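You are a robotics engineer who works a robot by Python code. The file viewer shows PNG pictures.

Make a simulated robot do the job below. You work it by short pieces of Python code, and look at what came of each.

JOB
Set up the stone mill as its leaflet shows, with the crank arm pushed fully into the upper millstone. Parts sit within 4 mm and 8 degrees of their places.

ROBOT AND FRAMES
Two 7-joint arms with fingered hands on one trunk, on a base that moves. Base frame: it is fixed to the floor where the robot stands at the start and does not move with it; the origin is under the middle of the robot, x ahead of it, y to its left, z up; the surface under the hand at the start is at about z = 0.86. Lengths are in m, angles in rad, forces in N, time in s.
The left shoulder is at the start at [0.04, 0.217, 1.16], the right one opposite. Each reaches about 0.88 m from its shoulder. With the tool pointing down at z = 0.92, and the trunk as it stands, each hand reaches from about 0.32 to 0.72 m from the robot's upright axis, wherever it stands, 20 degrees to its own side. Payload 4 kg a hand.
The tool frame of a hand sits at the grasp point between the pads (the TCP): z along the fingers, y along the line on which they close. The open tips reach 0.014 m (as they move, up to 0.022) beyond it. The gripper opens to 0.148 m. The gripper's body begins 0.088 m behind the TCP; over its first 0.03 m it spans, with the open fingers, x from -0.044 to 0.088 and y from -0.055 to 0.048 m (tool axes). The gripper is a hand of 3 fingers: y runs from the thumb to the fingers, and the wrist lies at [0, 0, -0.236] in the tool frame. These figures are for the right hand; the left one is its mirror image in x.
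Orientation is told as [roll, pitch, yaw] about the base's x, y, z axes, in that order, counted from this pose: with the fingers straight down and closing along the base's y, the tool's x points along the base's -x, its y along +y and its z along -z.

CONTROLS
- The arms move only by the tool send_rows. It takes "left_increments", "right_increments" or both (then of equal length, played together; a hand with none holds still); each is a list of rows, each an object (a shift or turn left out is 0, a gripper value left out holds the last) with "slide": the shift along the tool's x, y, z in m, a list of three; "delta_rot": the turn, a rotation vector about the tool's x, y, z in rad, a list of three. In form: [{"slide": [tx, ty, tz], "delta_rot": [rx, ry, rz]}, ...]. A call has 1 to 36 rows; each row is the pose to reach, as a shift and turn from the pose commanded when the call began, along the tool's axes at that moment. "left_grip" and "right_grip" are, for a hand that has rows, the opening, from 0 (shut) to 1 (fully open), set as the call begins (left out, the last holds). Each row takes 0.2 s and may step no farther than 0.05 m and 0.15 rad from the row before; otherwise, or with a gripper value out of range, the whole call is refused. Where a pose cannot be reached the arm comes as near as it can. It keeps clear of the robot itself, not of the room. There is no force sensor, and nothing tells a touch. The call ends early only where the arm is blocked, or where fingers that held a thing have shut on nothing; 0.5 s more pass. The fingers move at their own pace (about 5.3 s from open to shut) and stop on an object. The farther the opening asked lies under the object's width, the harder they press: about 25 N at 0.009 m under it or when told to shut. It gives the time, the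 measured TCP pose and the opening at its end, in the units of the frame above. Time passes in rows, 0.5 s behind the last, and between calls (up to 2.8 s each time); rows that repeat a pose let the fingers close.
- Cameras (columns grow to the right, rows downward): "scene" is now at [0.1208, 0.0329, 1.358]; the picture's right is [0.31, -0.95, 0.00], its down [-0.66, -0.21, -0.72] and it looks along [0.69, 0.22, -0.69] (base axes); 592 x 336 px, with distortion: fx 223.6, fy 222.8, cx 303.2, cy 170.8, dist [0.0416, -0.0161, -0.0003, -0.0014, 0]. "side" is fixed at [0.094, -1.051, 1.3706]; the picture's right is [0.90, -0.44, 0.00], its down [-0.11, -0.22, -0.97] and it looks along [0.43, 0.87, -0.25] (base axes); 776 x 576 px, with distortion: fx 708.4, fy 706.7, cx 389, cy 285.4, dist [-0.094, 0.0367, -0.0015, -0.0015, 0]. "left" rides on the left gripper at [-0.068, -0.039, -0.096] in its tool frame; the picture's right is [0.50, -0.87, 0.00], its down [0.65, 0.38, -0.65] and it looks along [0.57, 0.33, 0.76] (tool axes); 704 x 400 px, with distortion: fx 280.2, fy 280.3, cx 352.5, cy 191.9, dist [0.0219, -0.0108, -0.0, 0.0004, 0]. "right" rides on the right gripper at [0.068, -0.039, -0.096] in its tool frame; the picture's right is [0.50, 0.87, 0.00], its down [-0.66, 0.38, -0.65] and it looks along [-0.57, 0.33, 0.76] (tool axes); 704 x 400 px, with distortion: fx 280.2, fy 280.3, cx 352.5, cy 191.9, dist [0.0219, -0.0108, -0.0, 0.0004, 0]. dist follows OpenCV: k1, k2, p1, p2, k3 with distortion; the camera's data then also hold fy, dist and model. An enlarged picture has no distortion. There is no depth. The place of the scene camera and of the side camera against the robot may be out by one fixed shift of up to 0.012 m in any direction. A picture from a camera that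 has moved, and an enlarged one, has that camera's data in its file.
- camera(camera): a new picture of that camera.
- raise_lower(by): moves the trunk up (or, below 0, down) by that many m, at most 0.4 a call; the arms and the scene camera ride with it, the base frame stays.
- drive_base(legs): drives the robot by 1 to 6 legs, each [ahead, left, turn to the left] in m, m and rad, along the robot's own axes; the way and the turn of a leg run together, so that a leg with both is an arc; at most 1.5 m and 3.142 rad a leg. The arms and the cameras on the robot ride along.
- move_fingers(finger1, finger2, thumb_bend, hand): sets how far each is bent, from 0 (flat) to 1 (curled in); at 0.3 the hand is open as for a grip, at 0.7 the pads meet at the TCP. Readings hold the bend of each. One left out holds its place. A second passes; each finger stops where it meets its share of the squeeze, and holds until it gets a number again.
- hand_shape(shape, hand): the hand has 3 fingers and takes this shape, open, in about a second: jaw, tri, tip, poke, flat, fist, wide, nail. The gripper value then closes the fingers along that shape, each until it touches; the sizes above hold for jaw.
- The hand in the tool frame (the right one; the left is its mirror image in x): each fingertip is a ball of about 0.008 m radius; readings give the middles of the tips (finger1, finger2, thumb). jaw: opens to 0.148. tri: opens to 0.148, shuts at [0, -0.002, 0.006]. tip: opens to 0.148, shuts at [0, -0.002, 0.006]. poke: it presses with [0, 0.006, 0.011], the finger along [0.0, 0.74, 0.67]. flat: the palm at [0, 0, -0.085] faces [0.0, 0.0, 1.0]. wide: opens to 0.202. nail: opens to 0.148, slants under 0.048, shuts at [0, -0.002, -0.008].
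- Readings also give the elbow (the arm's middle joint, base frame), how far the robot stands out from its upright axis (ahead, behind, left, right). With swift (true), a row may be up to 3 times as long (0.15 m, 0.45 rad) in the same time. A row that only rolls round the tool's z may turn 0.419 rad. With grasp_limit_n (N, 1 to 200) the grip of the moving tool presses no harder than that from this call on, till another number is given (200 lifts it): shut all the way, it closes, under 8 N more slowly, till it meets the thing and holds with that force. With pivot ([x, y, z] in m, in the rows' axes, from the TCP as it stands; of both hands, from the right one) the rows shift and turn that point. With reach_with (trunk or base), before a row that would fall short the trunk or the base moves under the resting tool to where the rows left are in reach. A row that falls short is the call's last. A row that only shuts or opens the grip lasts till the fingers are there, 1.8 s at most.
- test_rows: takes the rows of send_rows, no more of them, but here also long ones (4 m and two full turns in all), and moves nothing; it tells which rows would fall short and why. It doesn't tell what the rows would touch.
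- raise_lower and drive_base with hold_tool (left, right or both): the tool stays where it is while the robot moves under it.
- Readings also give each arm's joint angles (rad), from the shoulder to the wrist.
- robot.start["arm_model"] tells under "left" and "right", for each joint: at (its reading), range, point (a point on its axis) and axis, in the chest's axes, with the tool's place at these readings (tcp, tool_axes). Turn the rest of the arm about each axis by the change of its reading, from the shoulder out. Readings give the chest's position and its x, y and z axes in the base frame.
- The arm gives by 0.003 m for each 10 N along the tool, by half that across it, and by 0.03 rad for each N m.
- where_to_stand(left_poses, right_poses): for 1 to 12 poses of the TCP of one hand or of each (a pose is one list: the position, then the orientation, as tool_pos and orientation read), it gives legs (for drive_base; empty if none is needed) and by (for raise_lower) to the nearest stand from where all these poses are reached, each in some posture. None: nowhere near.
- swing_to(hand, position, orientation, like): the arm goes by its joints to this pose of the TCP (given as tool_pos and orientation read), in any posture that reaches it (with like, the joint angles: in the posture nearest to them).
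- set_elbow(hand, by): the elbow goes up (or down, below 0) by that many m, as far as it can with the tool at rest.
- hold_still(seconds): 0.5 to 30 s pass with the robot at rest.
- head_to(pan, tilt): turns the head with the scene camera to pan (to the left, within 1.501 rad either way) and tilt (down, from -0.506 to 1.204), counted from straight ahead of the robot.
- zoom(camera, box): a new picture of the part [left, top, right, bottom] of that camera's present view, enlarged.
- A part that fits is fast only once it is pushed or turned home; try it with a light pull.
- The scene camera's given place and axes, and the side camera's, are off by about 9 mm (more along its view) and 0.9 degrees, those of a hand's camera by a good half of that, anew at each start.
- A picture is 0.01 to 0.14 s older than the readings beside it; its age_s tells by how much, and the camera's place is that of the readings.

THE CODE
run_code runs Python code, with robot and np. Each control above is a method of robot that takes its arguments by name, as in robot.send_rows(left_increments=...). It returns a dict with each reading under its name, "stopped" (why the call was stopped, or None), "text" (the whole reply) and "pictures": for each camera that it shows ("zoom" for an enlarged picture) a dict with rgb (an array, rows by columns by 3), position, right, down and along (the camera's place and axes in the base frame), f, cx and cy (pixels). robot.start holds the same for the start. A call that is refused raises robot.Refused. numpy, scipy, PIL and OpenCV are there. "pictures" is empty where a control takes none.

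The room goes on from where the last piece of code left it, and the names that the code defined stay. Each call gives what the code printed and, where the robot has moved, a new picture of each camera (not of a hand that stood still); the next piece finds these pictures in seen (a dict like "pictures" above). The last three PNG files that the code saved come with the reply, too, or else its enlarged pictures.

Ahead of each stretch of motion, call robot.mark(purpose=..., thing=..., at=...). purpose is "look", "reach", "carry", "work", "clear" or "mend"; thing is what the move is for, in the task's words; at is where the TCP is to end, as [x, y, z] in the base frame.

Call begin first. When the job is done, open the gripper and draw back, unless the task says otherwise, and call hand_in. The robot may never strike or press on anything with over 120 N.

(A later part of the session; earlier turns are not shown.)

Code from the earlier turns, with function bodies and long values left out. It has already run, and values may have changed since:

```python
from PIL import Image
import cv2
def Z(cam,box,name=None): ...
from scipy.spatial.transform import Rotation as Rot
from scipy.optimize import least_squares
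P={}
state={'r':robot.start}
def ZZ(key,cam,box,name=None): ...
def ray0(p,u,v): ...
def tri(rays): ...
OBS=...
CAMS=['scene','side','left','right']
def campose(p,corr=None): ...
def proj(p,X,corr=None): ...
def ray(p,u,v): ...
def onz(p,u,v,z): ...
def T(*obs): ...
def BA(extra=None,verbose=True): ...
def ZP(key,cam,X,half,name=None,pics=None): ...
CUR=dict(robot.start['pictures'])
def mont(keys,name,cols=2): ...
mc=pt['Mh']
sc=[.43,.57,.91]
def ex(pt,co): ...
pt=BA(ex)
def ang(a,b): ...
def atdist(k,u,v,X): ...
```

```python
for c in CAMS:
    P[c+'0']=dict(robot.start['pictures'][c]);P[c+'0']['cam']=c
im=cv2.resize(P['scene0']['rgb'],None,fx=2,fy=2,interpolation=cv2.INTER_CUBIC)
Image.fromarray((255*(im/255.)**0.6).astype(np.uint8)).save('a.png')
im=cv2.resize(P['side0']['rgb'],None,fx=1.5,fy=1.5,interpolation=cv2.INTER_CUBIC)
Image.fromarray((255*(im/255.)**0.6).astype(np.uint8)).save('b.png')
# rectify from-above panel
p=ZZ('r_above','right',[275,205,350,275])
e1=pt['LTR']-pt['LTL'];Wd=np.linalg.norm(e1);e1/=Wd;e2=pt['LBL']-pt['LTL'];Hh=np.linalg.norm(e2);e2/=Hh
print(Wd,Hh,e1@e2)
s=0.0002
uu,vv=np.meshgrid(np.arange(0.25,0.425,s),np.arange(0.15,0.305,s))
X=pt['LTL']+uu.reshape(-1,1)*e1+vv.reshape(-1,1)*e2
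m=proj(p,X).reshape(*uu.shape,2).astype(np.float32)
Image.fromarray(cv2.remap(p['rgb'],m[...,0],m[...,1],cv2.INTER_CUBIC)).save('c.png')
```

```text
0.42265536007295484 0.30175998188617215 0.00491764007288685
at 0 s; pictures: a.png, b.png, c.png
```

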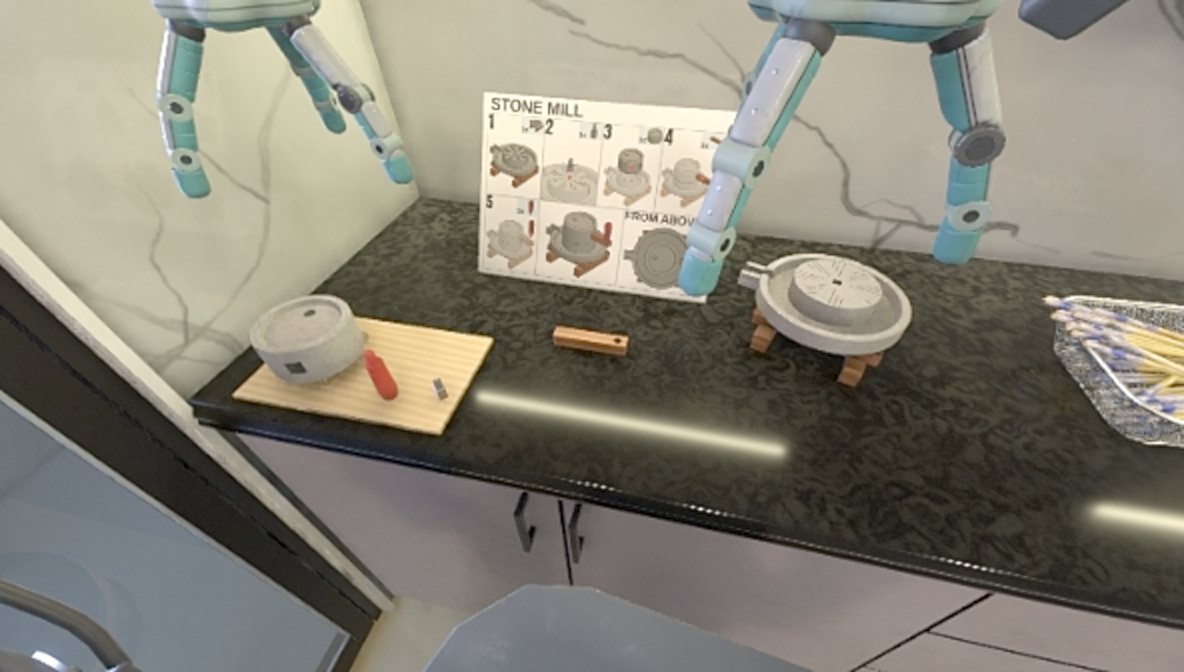

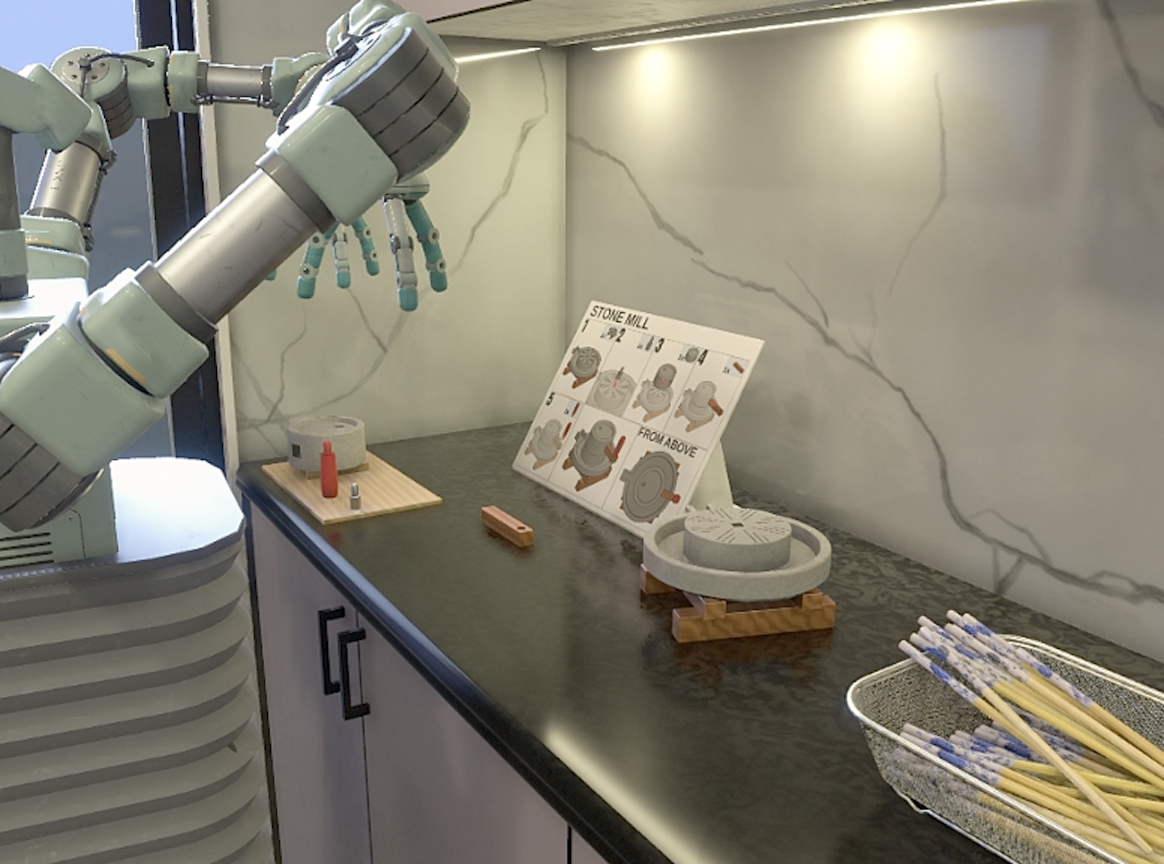

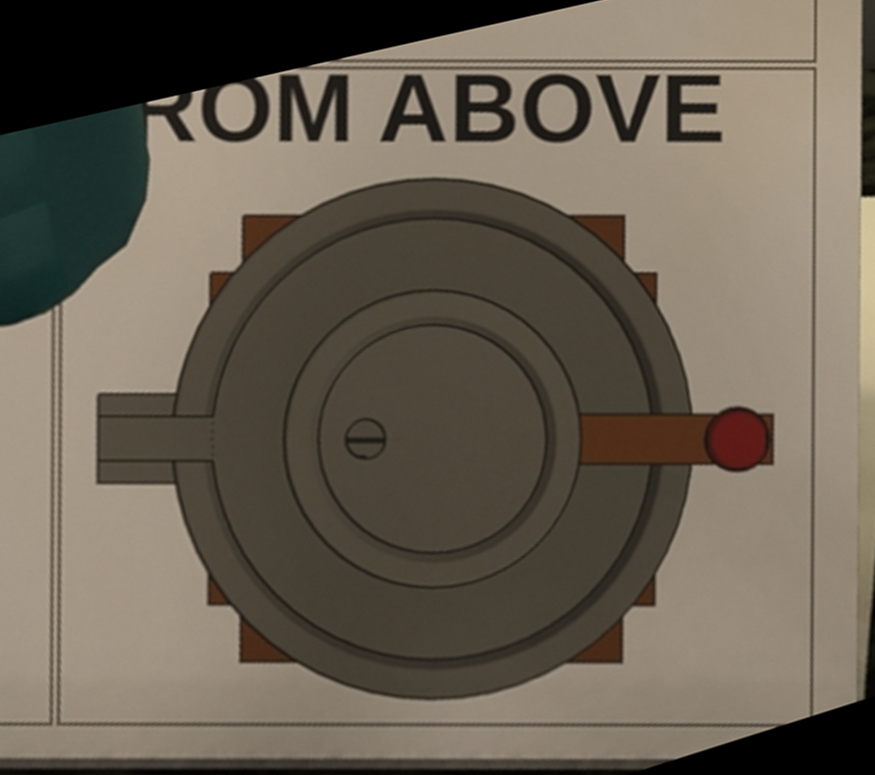

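```python
zc=0.8587
S=lambda u,v:('scene0',u/2,v/2)
D=lambda u,v:('side0',u/1.5,v/1.5)
print('corner',T(S(420,197),D(568,417)), onz(*S(420,197),zc))
for uv in [(190,400),(560,487),(1000,580),(1180,615),(300,300),(900,250),(1150,275)]: print(uv,onz(*S(*uv),zc))
print('basket',onz(*S(1055,320),0.94),onz(*D(850,695),0.94),T(S(1047,300),D(952,613)))
print('handles',T(S(520,510),D(322,613)),T(S(574,525),D(341,635)))
for uv in [(455,630),(522,587),(595,588),(800,668),(425,668)]:
    print('body',onz(*S(*uv),0.95))
print(T(S(522,587),D(200,459)),T(S(595,588),D(222,470)))
# upper cabinet
c=onz(*S(420,197),zc)
print('cab back',atdist(*D(568,47),c))
# stone fit
def circ(c,r,z,n=72):
    a=np.linspace(0,2*np.pi,n);return np.stack([c[0]+r*np.cos(a),c[1]+r*np.sin(a),np.full(n,z)],1)
def over(k,curves,name=None,pts=(),sc=1):
    p=P[k] if isinstance(k,str) else k
    im=cv2.resize(p['rgb'],None,fx=sc,fy=sc,interpolation=cv2.INTER_CUBIC).copy()
    for cv_ in curves:
        uv=(proj(p,np.array(cv_))+.5)*sc-.5
        cv2.polylines(im,[np.round(uv*16).astype(np.int32)],False,(0,255,0),1,cv2.LINE_AA,4)
    for x in pts:
        u,v=(proj(p,np.array(x))+.5)*sc-.5;cv2.drawMarker(im,(int(round(u)),int(round(v))),(255,0,255),cv2.MARKER_CROSS,9,1)
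    if name: Image.fromarray(im).save(name)
    return im
sil=[('d_st',102,200),('d_st',116,415),('d_st',676,170),('d_st',686,395),('s_st',140,232),('s_st',425,108),('l_board',341,230)]
def f(x):
    out=[]
    for o_ in sil[:6]:
        o,d=ray(*o_);d2=d[:2]/np.linalg.norm(d[:2]);w=x[:2]-o[:2]
        out.append(abs(w[0]*d2[1]-w[1]*d2[0])-x[2])
    return out
s=least_squares(f,[.434,.576,.06]);print(s.x,s.fun);ST=s.x
cs=[circ(ST,ST[2],.8795),circ(ST,ST[2]-.001,.9405)]
mont([over('d_st',cs),over('s_st',cs),over('l_board',cs),over('d_mill',[circ(pt['Mh'],ST[2],.958),circ(pt['Mh'],.105,.935)])],'a.png')
```

```text
corner (array([0.9505, 0.7743, 0.8528]), array([0.0011, 0.0011])) [0.9387 0.7643 0.8587]
(190, 400) [0.3199 0.698  0.8587]
(560, 487) [0.3554 0.1685 0.8587]
(1000, 580) [ 0.4048 -0.2965  0.8587]
(1180, 615) [ 0.4227 -0.4578  0.8587]
(300, 300) [0.5411 0.728  0.8587]
(900, 250) [ 1.051  -0.2828  0.8587]
(1150, 275) [ 1.1028 -0.7115  0.8587]
basket [ 0.7697 -0.4093  0.94  ] [ 0.6249 -0.4573  0.94  ] (array([ 0.7937, -0.3986,  0.9545]), array([0.0001, 0.0001]))
handles (array([0.3424, 0.2259, 0.7829]), array([0.0022, 0.0022])) (array([0.3477, 0.1513, 0.7827]), array([0.0006, 0.0006]))
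body [0.1777 0.1754 0.95  ]
body [0.2208 0.1398 0.95  ]
body [0.2388 0.0823 0.95  ]
body [ 0.2363 -0.0787  0.95  ]
body [0.1503 0.1831 0.95  ]
(array([0.198 , 0.1172, 1.0384]), array([0.001, 0.001])) (array([0.214 , 0.0725, 1.036 ]), array([0.0002, 0.0002]))
cab back [0.9422 0.7627 1.5464]
[0.4344 0.5786 0.0603] [ 0.0002  0.0002  0.0002  0.0001 -0.0004 -0.0003]
at 0 s; pictures: a.png
```

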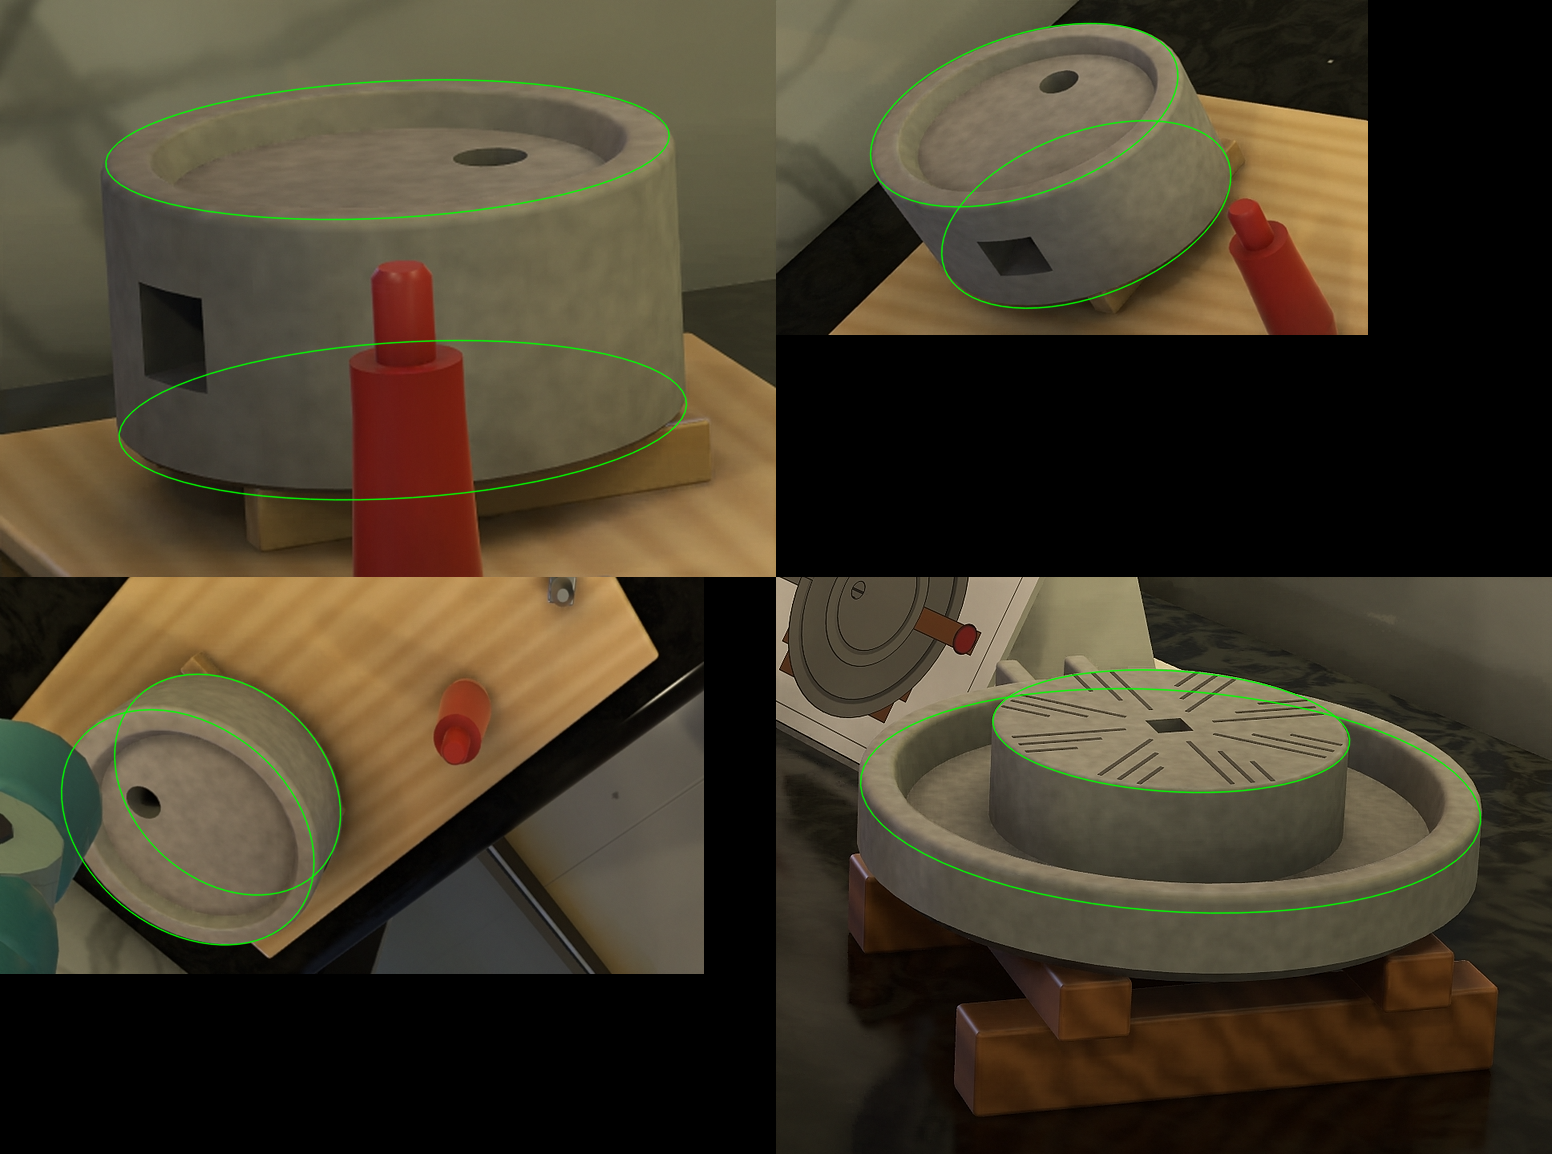

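```python
p=ZZ('l_base','left',[380,0,704,184])
Image.fromarray((255*(p['rgb']/255.)**0.6).astype(np.uint8)).save('a.png')
AM=robot.start['arm_model']
def fk(h,q,allp=False):
    m=AM[h];R=np.eye(3);t=np.zeros(3);pts=[]
    for i in range(7):
        a=np.array(m['axis'][i],float);a/=np.linalg.norm(a);p0=np.array(m['point'][i])
        pts.append(R@p0+t)
        Ri=Rot.from_rotvec(a*(q[i]-m['at'][i])).as_matrix()
        t=R@(p0-Ri@p0)+t;R=R@Ri
    Rt=R@np.array(m['tool_axes']).T;pt_=R@np.array(m['tcp'])+t
    return (pt_,Rt,pts) if allp else (pt_,Rt)
R0=np.diag([-1.,1,-1])
def o2R(o): return Rot.from_euler('xyz',o).as_matrix()@R0
def R2o(R): return Rot.from_matrix(R@R0).as_euler('xyz')
r=robot.start
for h in('left','right'):
    p_,R_,pp=fk(h,r[h+'_joint angles'],True);C=np.array(r['chest axes']).T
    print(C@p_+r['chest position'],r[h+'_tool_pos'],R2o(C@R_))
    print([np.round(C@x+r['chest position'],3) for x in pp])
    q=np.array(r[h+'_joint angles'])
    for e in (0.035,.2,.4,.6,.8,1.0):
        q[3]=e;p_,R_,pp=fk(h,q,True);print(e,np.linalg.norm(pp[5]-pp[1]).round(4),end='; ')
    print()
w=robot.where_to_stand(left_poses=[[.74,-.12,.98,0,0,0],[.434,.579,.91,0,0,0],[.427,.372,.9,0,0,0]]);print(w['text'])
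w=robot.where_to_stand(left_poses=[[.74,-.12,.98,0,0,0]]);print(w['text'])
w=robot.where_to_stand(right_poses=[[.74,-.12,.98,0,0,0]]);print(w['text'])
```

```text
[0.4059 0.3913 1.2066] [0.4112, 0.3917, 1.2035] [-0.0005 -0.003   0.0004]
[array([0.039, 0.147, 1.161]), array([0.039, 0.217, 1.161]), array([0.058, 0.287, 1.243]), array([0.131, 0.443, 1.434]), array([0.223, 0.439, 1.452]), array([0.405, 0.391, 1.442]), array([0.405, 0.391, 1.387])]
0.035 0.644; 0.2 0.6459; 0.4 0.6424; 0.6 0.6326; 0.8 0.6166; 1.0 0.5946; 
[0.3778 0.0115 1.2319] [0.3825, 0.0142, 1.2292] [ 0.0027 -0.0012 -0.0008]
[array([ 0.039, -0.146,  1.16 ]), array([ 0.039, -0.216,  1.16 ]), array([ 0.121, -0.236,  1.231]), array([ 0.315, -0.253,  1.399]), array([ 0.35 , -0.173,  1.434]), array([0.378, 0.011, 1.467]), array([0.378, 0.011, 1.412])]
0.035 0.6439; 0.2 0.6458; 0.4 0.6423; 0.6 0.6326; 0.8 0.6166; 1.0 0.5946; 
legs: [[0.075, 0.0, 0.0], [0.0, 0.0, -1.047]]
by: 0.0
legs: [[0.075, 0.0, 0.0], [0.0, 0.0, -1.047]]
by: 0.0
legs: [[0.075, 0.0, 0.0], [0.0, 0.0, 0.524]]
by: 0.0
at 0 s; pictures: scene, side, a.png
```

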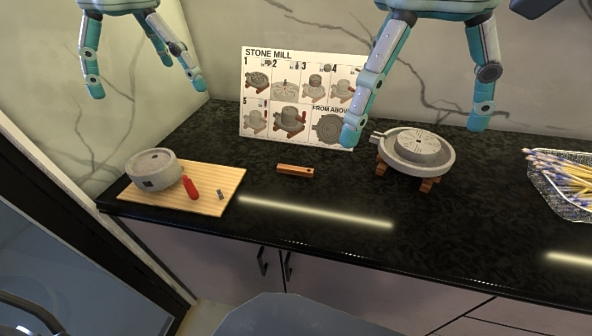

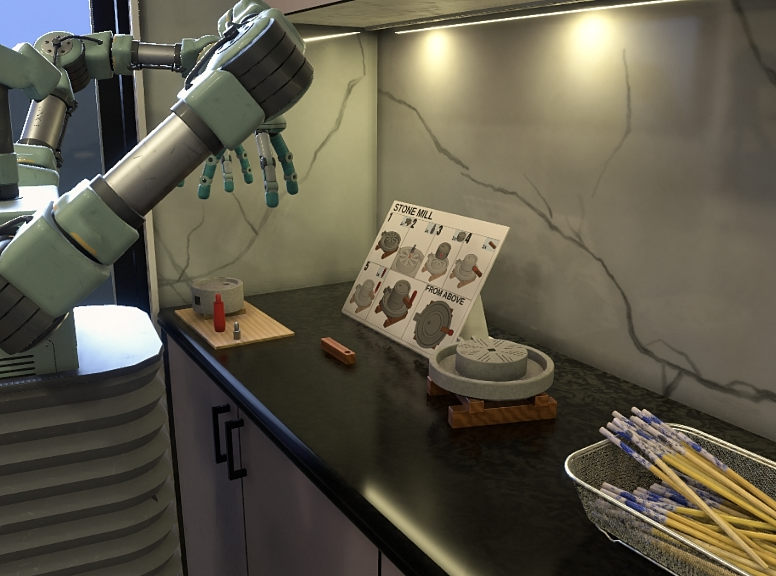

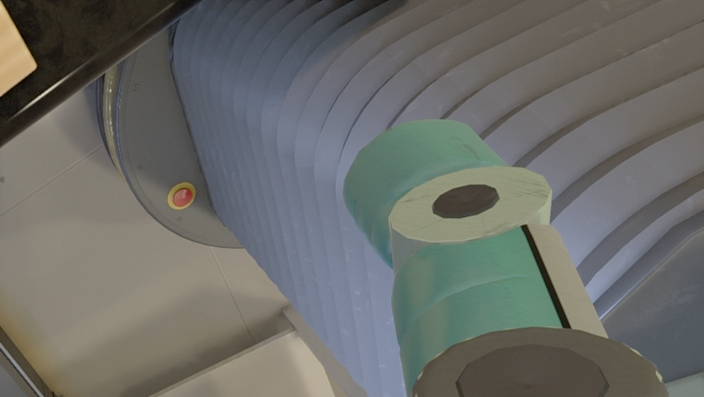

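```python
for z in (0.1,0.2,0.3):
    print(z,[ (np.round(onz('l_base',u,v,z)[:2],3).tolist(), round(float(np.linalg.norm(onz('l_base',u,v,z)[:2])),3)) for u,v in [(104,80),(104,130),(125,180),(160,220),(200,243),(240,249)]])
print([ (np.round(onz('l_base',u,v,.25)[:2],3).tolist()) for u,v in [(120,65),(115,120),(135,185),(175,70),(200,170),(220,225)]])
print('floor corner',onz(*S(395,598),0), onz(*S(470,612),0))
print('door gap',T(S(560,503),D(358,612)))
print('handle out',T(S(517,513),D(320,613)),T(S(527,550),D(327,693)),T(S(571,527),D(339,635)),T(S(578,562),D(345,718)))
for uv in [(455,630),(522,587),(595,588),(800,668),(425,668)]:
    x=onz(*S(*uv),1.037);print('body',x,np.linalg.norm(x[:2]))
# upper cabinet front lower edge
for uv in [(430,22),(520,2)]: print(onz(*D(*uv),1.546))
```

```text
0.1 [([0.112, 0.232], 0.258), ([0.033, 0.261], 0.263), ([-0.076, 0.258], 0.269), ([-0.191, 0.222], 0.293), ([-0.283, 0.164], 0.327), ([-0.339, 0.094], 0.352)]
0.2 [([0.143, 0.242], 0.281), ([0.07, 0.269], 0.278), ([-0.03, 0.266], 0.267), ([-0.135, 0.233], 0.27), ([-0.22, 0.18], 0.284), ([-0.271, 0.116], 0.295)]
0.3 [([0.173, 0.252], 0.306), ([0.107, 0.276], 0.296), ([0.016, 0.274], 0.274), ([-0.08, 0.244], 0.257), ([-0.156, 0.196], 0.251), ([-0.203, 0.137], 0.245)]
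[[0.165, 0.218], [0.094, 0.252], [-0.024, 0.258], [0.116, 0.147], [-0.055, 0.153], [-0.171, 0.148]]
floor corner [0.3264 0.6951 0.    ] [0.3582 0.4861 0.    ]
door gap (array([0.3708, 0.1771, 0.7952]), array([0.0057, 0.0057]))
handle out (array([0.3391, 0.2283, 0.7819]), array([0.001, 0.001])) (array([0.3394, 0.228 , 0.6643]), array([0.0006, 0.0006])) (array([0.3453, 0.1543, 0.7815]), array([0., 0.])) (array([0.3451, 0.1493, 0.6676]), array([0.0003, 0.0003]))
body [0.1655 0.1456 1.037 ] 0.22041248335511068
body [0.1994 0.1176 1.037 ] 0.23149009001891227
body [0.2135 0.0724 1.037 ] 0.22544849868533495
body [ 0.2116 -0.0541  1.037 ] 0.2183682232980438
body [0.144  0.1516 1.037 ] 0.20907421554159536
[0.5968 0.4975 1.546 ]
[0.6278 0.2349 1.546 ]
at 0 s; pictures: none, as the robot has not moved
```

```python
from scipy.spatial.transform import Slerp
from scipy.interpolate import PchipInterpolator
def Rz(deg): return Rot.from_euler('z',deg,degrees=True).as_matrix()
def down(deg): return Rz(deg)@R0
def pose(h,r=None):
    r=r or state['r'];return np.array(r[h+'_tool_pos'],float),o2R(r[h+'_orientation'])
def upd(r,show=True,hands=('left','right')):
    state['r']={**state['r'],**{k:v for k,v in r.items() if k!='pictures'}}
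    if show:
        print('t',r.get('time'),'stopped:',r['stopped'])
        s=state['r']
        for h in hands: print(h,s[h+'_tool_pos'],s[h+'_orientation'],'w',s[h+'_width'],'tips',s[h+'_fingertips'],'q',s[h+'_joint angles'],'elbow',s[h+'_elbow'])
    return r
def path(p0,Rs,wps,v=0.2,w=0.6,n=None,blend=0.3):
    # rounded polyline through waypoints, eased at both ends
    ps=[np.array(p0,float)]+[np.array(a,float) for a,b in wps];RR=[Rs]+[b for a,b in wps]
    dur=[max(np.linalg.norm(ps[i+1]-ps[i])/v,Rot.from_matrix(RR[i].T@RR[i+1]).magnitude()/w,1e-3) for i in range(len(wps))]
    tt=np.r_[0,np.cumsum(dur)];Tt=tt[-1]
    sl=Slerp(tt,Rot.from_matrix(np.array(RR)))
    pf=PchipInterpolator(tt,np.array(ps)) if len(wps)>1 else (lambda t:ps[0]+np.outer(t/Tt,ps[1]-ps[0]))
    N=n or max(2,int(np.ceil((Tt+0.6)/0.2)))
    k=min(3,N//2);wt=np.ones(N)
    for i in range(k): wt[i]=wt[-1-i]=(i+.7)/(k+.7)
    ts=np.clip(np.cumsum(wt)/wt.sum()*Tt,0,Tt)
    return list(zip(pf(ts),sl(ts).as_matrix()))
def torows(p0,Rs,poses):
    return [{'slide':(Rs.T@(p-p0)).tolist(),'delta_rot':Rot.from_matrix(Rs.T@R).as_rotvec().tolist()} for p,R in poses]
def mk(h,wps,hold=0,**kw):
    p0,Rs=pose(h);ps=path(p0,Rs,wps,**kw)
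    while True:
        a=[(p0,Rs)]+ps
        ok=all(np.linalg.norm(a[i+1][0]-a[i][0])<0.049 and Rot.from_matrix(a[i][1].T@a[i+1][1]).magnitude()<0.147 for i in range(len(ps)))
        if ok: break
        kw['n']=len(ps)+1;ps=path(p0,Rs,wps,**kw)
    return torows(p0,Rs,ps+[ps[-1]]*hold)
def go(h,wps,grip=None,limit=None,**kw):
    a={h+'_increments':mk(h,wps,**kw)}
    if grip is not None:a[h+'_grip']=grip
    if limit is not None:a['grasp_limit_n']=limit
    return upd(robot.send_rows(**a),hands=(h,))
def rel(h,d,rv=(0,0,0),**kw):
    p0,Rs=pose(h);return go(h,[(p0+np.array(d),Rot.from_rotvec(rv).as_matrix()@Rs)],**kw)
def test(h,wps,stand=None):
    p0,Rs=pose(h)
    if stand is not None:
        b=state['r']['robot x, y, heading'];M=Rz(np.degrees(b[2])-stand[2])
        wps=[(M@(np.array(p)-[stand[0],stand[1],0])+[b[0],b[1],0],M@R) for p,R in wps]
    r=robot.test_rows(**{h+'_increments':torows(p0,Rs,[(np.array(p),R) for p,R in wps])});print(r['text']);return r
test('left',[([.4266,.3719,.95],down(30)),([.4266,.3719,.9],down(30))])
for st in [(.08,-.06,-35),(.08,-.08,-30),(.08,-.05,-45)]:
    print(st)
    test('left',[([.62,.03,1.05],down(-5)),([.74,-.121,1.02],down(-35.7)),([.74,-.121,.975],down(-35.7)),([.72,-.1,1.05],down(-35.7)),([.58,.3,1.05],down(-35.7)),([.434,.579,1.0],down(-30)),([.434,.579,.92],down(-30)),([.434,.579,1.04],down(-30)),([.58,.3,1.06],down(-5)),([.74,-.121,1.05],down(21)),([.74,-.121,1.0],down(21))],st)
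```

```text
every row is in reach
left fingertips at the last pose, as now bent (base frame): [[0.465, 0.443, 0.896], [0.343, 0.372, 0.896], [0.466, 0.301, 0.896]]
(0.08, -0.06, -35)
left hand would fall short: row 8 (row 8: joint 7 at its end (1 is at the shoulder); short by 0.04 m and 0.017 rad; another posture of the arm reaches the last pose; with reach_with the robot looks for a place from which the rows are in reach)
left fingertips at the last pose, as now bent (base frame): [[0.579, 0.414, 0.995], [0.5, 0.296, 0.996], [0.641, 0.286, 0.995]]
(0.08, -0.08, -30)
left hand would fall short: row 6, 8 (row 6: joint 7 at its end (1 is at the shoulder); short by 0.01 m and 0.017 rad; another posture of the arm reaches the last pose; with reach_with the robot looks for a place from which the rows are in reach)
left fingertips at the last pose, as now bent (base frame): [[0.603, 0.379, 0.995], [0.513, 0.268, 0.995], [0.654, 0.246, 0.995]]
(0.08, -0.05, -45)
left hand would fall short: row 6, 7, 8, 9 (row 6: joint 2, 7 at its end (1 is at the shoulder); short by 0.108 m and 0.035 rad; another posture of the arm reaches the last pose; with reach_with the robot looks for a place from which the rows are in reach)
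left fingertips at the last pose, as now bent (base frame): [[0.506, 0.501, 0.996], [0.448, 0.371, 0.996], [0.59, 0.386, 0.995]]
at 0 s; pictures: scene, side
```

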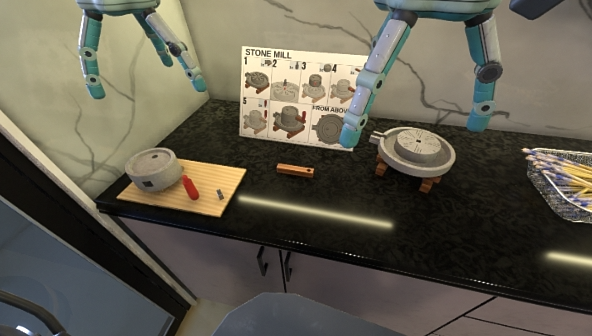

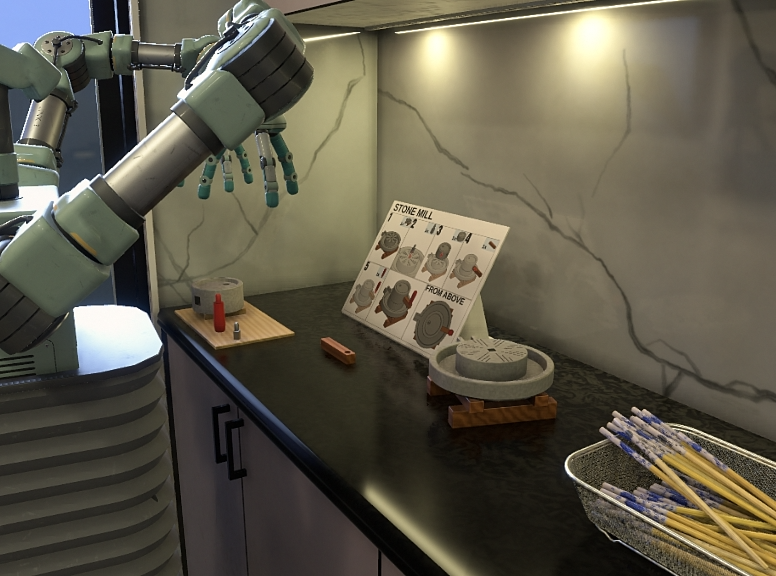

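```python
for st in [(.08,-.06,-35),(.08,-.08,-30),(.08,-.04,-35)]:
  for ps in (0,20):
    print(st,ps)
    test('left',[([.62,.03,1.05],down(-5)),([.74,-.121,1.02],down(-35.7)),([.74,-.121,.975],down(-35.7)),([.72,-.1,1.05],down(-35.7)),([.58,.3,1.05],down(-10)),([.434,.579,1.0],down(ps)),([.434,.579,.92],down(ps)),([.434,.579,1.04],down(ps)),([.58,.3,1.06],down(ps+25)),([.74,-.121,1.05],down(ps+51)),([.74,-.121,1.0],down(ps+51))],st)
def ik(h,p,R,q0,stand,zc=1.16,elb=None):
    C=Rz(stand[2]);c=np.array([stand[0],stand[1],zc])
    pl=C.T@(np.array(p)-c);Rl=C.T@R
    lo,hi=np.array(AM[h]['range']).T
    def f(q):
        a,b,pp=fk(h,q,True)
        return np.r_[(a-pl)*100,Rot.from_matrix(b.T@Rl).as_rotvec()*20,(q-q0)*0.05]
    s=least_squares(f,np.clip(q0,lo+.02,hi-.02),bounds=(lo+.01,hi-.01))
    a,b,pp=fk(h,s.x,True)
    return s.x,np.linalg.norm(s.fun[:6]),C@pp[3]+c
q=np.array(robot.start['left_joint angles'])
st=(.08,-.06,-33)
for p,y,s_ in [([.4266,.372,.9],30,(0,0,0)),([.62,.03,1.05],-5,st),([.74,-.121,.98],-35.7,st),([.58,.3,1.05],-10,st),([.434,.579,.92],20,st),([.58,.3,1.05],45,st),([.74,-.121,1.0],71,st)]:
    q,e,el=ik('left',p,down(y),q,s_);print(p,y,q,round(e,3),el)
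```

```text
(0.08, -0.06, -35) 0
every row is in reach
left fingertips at the last pose, as now bent (base frame): [[0.537, 0.405, 0.996], [0.528, 0.264, 0.995], [0.655, 0.326, 0.995]]
(0.08, -0.06, -35) 20
every row is in reach
left fingertips at the last pose, as now bent (base frame): [[0.514, 0.389, 0.996], [0.554, 0.252, 0.995], [0.652, 0.355, 0.995]]
(0.08, -0.08, -30) 0
left hand would fall short: row 5, 6, 7, 8, 9, 10 (row 5: joint 1, 6 at its end (1 is at the shoulder); short by 0.032 m and 0.035 rad; another posture of the arm reaches the last pose; with reach_with the robot looks for a place from which the rows are in reach)
left fingertips at the last pose, as now bent (base frame): [[0.56, 0.374, 0.995], [0.538, 0.234, 0.995], [0.671, 0.285, 0.995]]
(0.08, -0.08, -30) 20
left hand would fall short: row 5, 6, 7, 8, 9, 10 (row 5: joint 1, 6 at its end (1 is at the shoulder); short by 0.032 m and 0.035 rad; another posture of the arm reaches the last pose; with reach_with the robot looks for a place from which the rows are in reach)
left fingertips at the last pose, as now bent (base frame): [[0.536, 0.36, 0.995], [0.563, 0.22, 0.995], [0.67, 0.313, 0.995]]
(0.08, -0.04, -35) 0
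every row is in reach
left fingertips at the last pose, as now bent (base frame): [[0.549, 0.389, 0.996], [0.539, 0.247, 0.995], [0.667, 0.31, 0.995]]
(0.08, -0.04, -35) 20
every row is in reach
left fingertips at the last pose, as now bent (base frame): [[0.526, 0.372, 0.996], [0.565, 0.236, 0.995], [0.664, 0.338, 0.995]]
[0.4266, 0.372, 0.9] 30 [-0.8613  2.2401  0.4143  1.9284 -1.5979  1.0886 -0.6555] 0.0 [0.2323 0.4935 1.2954]
[0.62, 0.03, 1.05] -5 [-0.4563  2.2501  0.3931  1.9443 -1.4603  1.4594 -0.9342] 0.0 [0.486  0.2623 1.3639]
[0.74, -0.121, 0.98] -35.7 [-1.1284  2.5556  0.8381  1.2341 -1.4909  1.5256 -1.6318] 0.001 [0.5736 0.094  1.2801]
[0.58, 0.3, 1.05] -10 [ 0.2529  2.3899 -0.7868  1.9204 -1.1843  1.2131 -1.8023] 0.0 [0.3346 0.3463 1.411 ]
[0.434, 0.579, 0.92] 20 [ 0.7968  2.293  -1.7872  1.4671 -1.1273  1.0671 -2.0799] 0.0 [0.2509 0.4348 1.3098]
[0.58, 0.3, 1.05] 45 [ 0.0198  2.5556 -0.8869  1.9204 -0.7768  0.9713 -1.0691] 0.0 [0.3575 0.2794 1.4534]
[0.74, -0.121, 1.0] 71 [-1.1047  2.5556  0.8585  1.2191 -1.51    1.5845  0.2011] 0.001 [0.571  0.0953 1.2875]
at 0 s; pictures: scene, side
```

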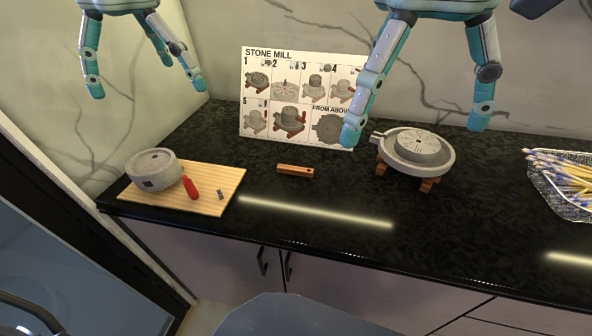

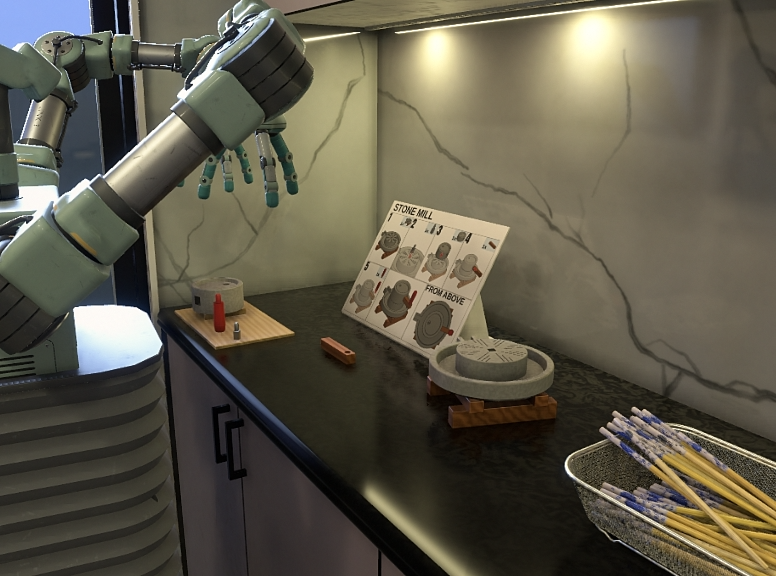

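```python
PIN=np.array([.4267,.3719,.9045])
robot.mark(purpose='reach',thing='pivot pin',at=[PIN[0],PIN[1],0.904])
r=go('left',[([PIN[0],PIN[1],1.0],down(30)),([PIN[0],PIN[1],0.94],down(30))],grip=0.24,n=18)
def snap(cams=CAMS):
    for c in cams:
        r=robot.camera(camera=c);CUR[c]=dict(r['pictures'][c]);CUR[c]['cam']=c;CUR[c]['state']=state['r']
snap()
ZP('l_pin1','left',PIN-[0,0,.012],70,'a.png');ZP('d_pin1','side',PIN+[0,0,.04],50,'b.png')
```

```text
t 4.8 stopped: None
left [0.4239, 0.3705, 0.9411] [0.003, 0.006, 0.521] w 0.0359 tips [[-0.0226, 0.0133, 0.0046], [0.0221, 0.0132, 0.0049], [0.0013, -0.0259, 0.0064]] q [-0.726, 2.222, 0.421, 1.976, -1.583, 1.218, -0.703] elbow [0.2138, 0.5002, 1.3134]
at 5 s; pictures: scene, left, side, a.png, b.png
```

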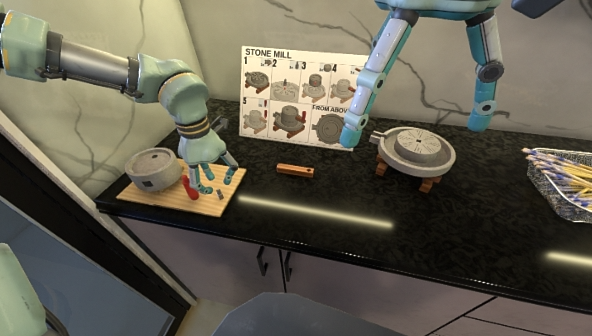

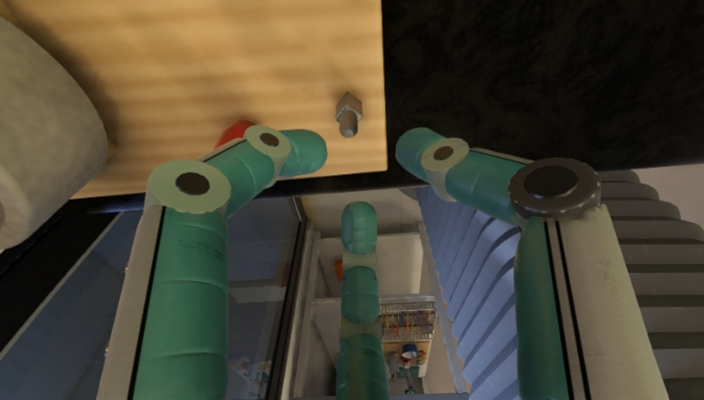

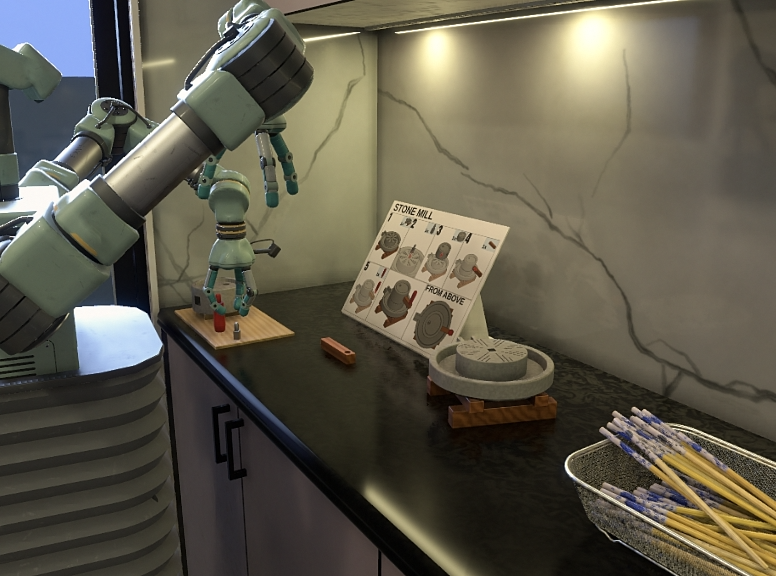

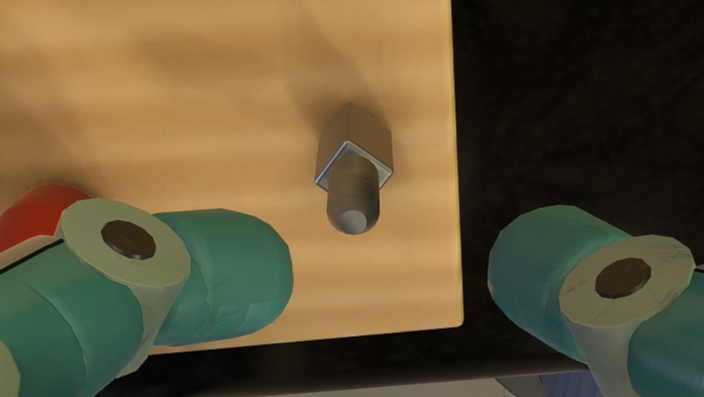

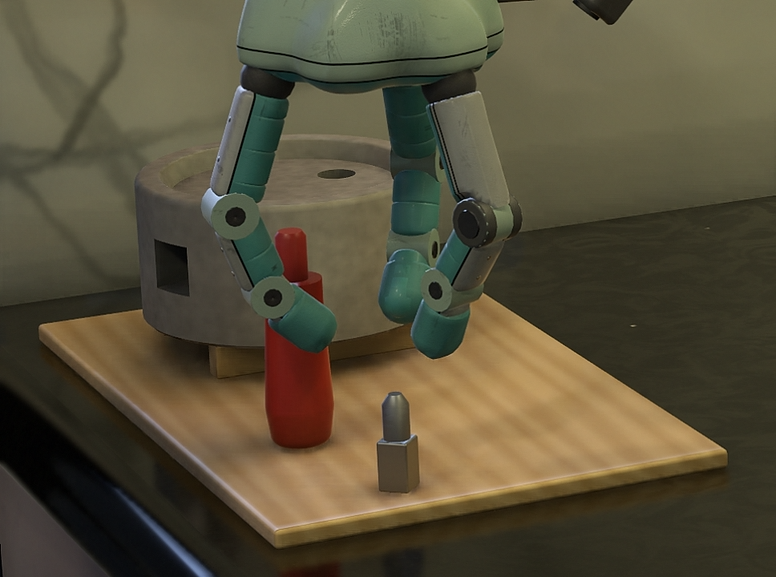

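```python
def tipsW(h,r=None):
    r=r or state['r'];p,R=pose(h,r);return [p+R@np.array(t) for t in r[h+'_fingertips']]
def ball(k,c,rad=.008):
    o,R=campose(P[k]);d=c-o;d/=np.linalg.norm(d);a=np.cross(d,R[:,0]);a/=np.linalg.norm(a);b=np.cross(d,a)
    t=np.linspace(0,2*np.pi,40);return c+rad*(np.outer(np.cos(t),a)+np.outer(np.sin(t),b))
p,R=pose('left')
ZP('l_t','left',p-[0,0,.015],75);ZP('d_t','side',p-[0,0,.015],26);ZP('s_t','scene',p-[0,0,.015],20);ZP('r_t','right',p-[0,0,.02],30)
mont([over(k,[ball(k,t) for t in tipsW('left')],pts=[pt['pin']]) for k in('l_t','d_t','s_t','r_t')],'a.png')
print(onz('l_pin1',353.5,222,.9045), onz('l_pin1',349,102,.8665),onz('l_pin1',462,325,.866))
print(CUR['left']['position'],p+R@[-.068,-.039,-.096], CUR['scene']['position'],CUR['scene']['along'],state['r']['chest position'],state['r']['robot x, y, heading'])
for i in range(2):
    r=robot.camera(camera='left');print(r['pictures']['left']['position'],r['pictures']['left']['along'],r['text'],r.keys())
```

```text
[0.4277 0.3714 0.9045] [0.4357 0.3727 0.8665] [0.3746 0.3432 0.866 ]
[0.5032 0.3701 1.0379] [0.5029 0.3706 1.0366] [0.1211 0.033  1.3574] [ 0.6892  0.2218 -0.6898] [0.0039, 0.0023, 1.1592] [-0.0, 0.0028, 0.001]
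[0.5032 0.3701 1.0379] [-0.6582  0.0022 -0.7528] taken dict_keys(['stopped', 'text', 'taken', 'pictures'])
[0.5032 0.3701 1.0379] [-0.6582  0.0022 -0.7528] taken dict_keys(['stopped', 'text', 'taken', 'pictures'])
at 5 s; pictures: a.png
```

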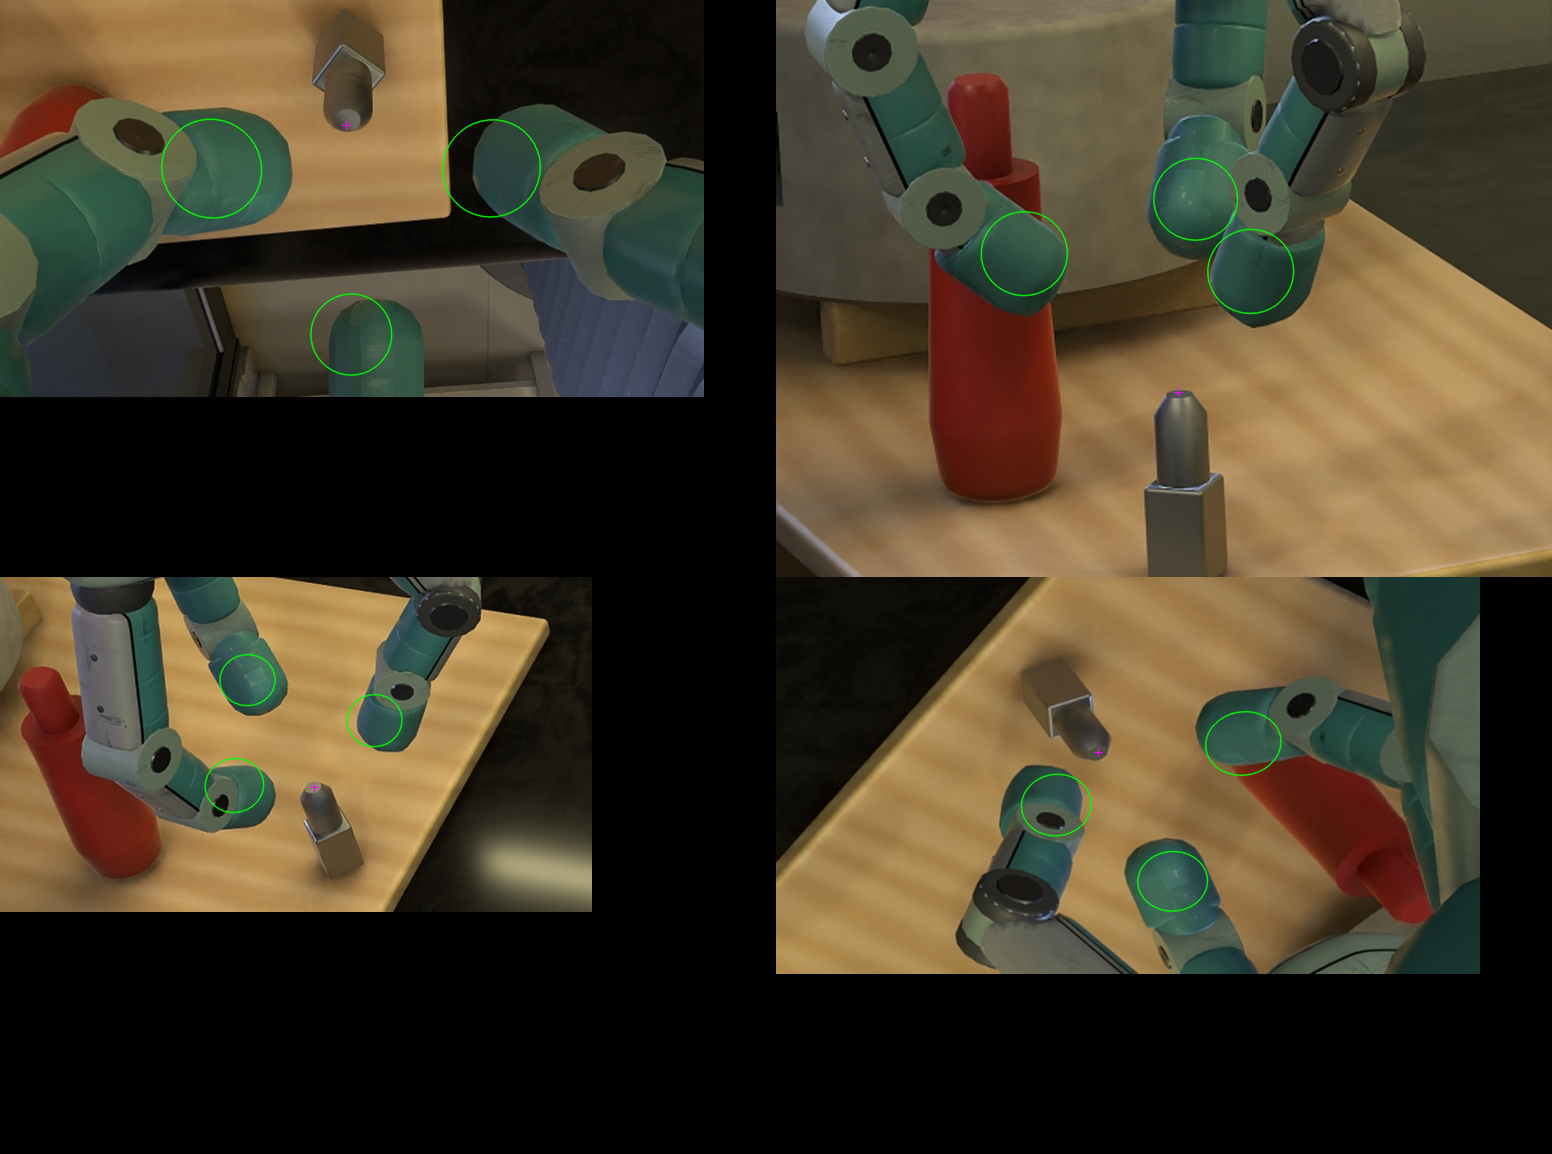

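```python
p,R=pose('left')
for n,ob in {'F2d':[('d_t',168,208),('s_t',221,227),('r_t',525,128)],'F2m':[('d_t',95,51),('s_t',161,182)],'Td':[('d_t',482,194),('s_t',402,115),('r_t',274.5,243.5)],'Tm':[('d_t',551,63),('s_t',448.5,39.5),('r_t',243.5,312)],'F1d':[('d_t',481,116),('l_t',139,136),('r_t',388,378)]}.items():
    X,e=T(*ob);t=R.T@(X-p);a=np.radians({'F2':30,'F1':150,'Td':270,'Tm':270}[n[:2]])
    print(n,X,e,t,'rho',(t[0]*np.cos(a)+t[1]*np.sin(a)).round(4),'lat',(-t[0]*np.sin(a)+t[1]*np.cos(a)).round(4))
pr,Rr=pose('right')
ZZ('s_rh','scene',[320,0,520,155]);ZZ('d_rh','side',[185,110,315,215]);ZZ('r_rh','right',[0,0,704,400])
mont([over(k,[ball(k,t) for t in tipsW('right')]) for k in('s_rh','d_rh','r_rh')],'a.png')
```

```text
F2d [0.381  0.3585 0.951 ] [0.0001 0.0002 0.0001] [ 0.0433  0.011  -0.0096] rho 0.0429 lat -0.0121
F2m [0.369  0.3577 0.983 ] [0. 0.] [ 0.0543  0.0163 -0.0415] rho 0.0551 lat -0.013
Td [0.4337 0.3313 0.9544] [0.0001 0.0001 0.    ] [ 0.0111 -0.0388 -0.0133] rho 0.0388 lat 0.0111
Tm [0.4428 0.3141 0.9828] [0.0008 0.0005 0.0003] [ 0.0119 -0.0582 -0.0418] rho 0.0582 lat 0.0119
F1d [0.4511 0.3992 0.9498] [0.0003 0.0003 0.0004] [-0.0378  0.0114 -0.0089] rho 0.0384 lat 0.009
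at 5 s; pictures: a.png
```

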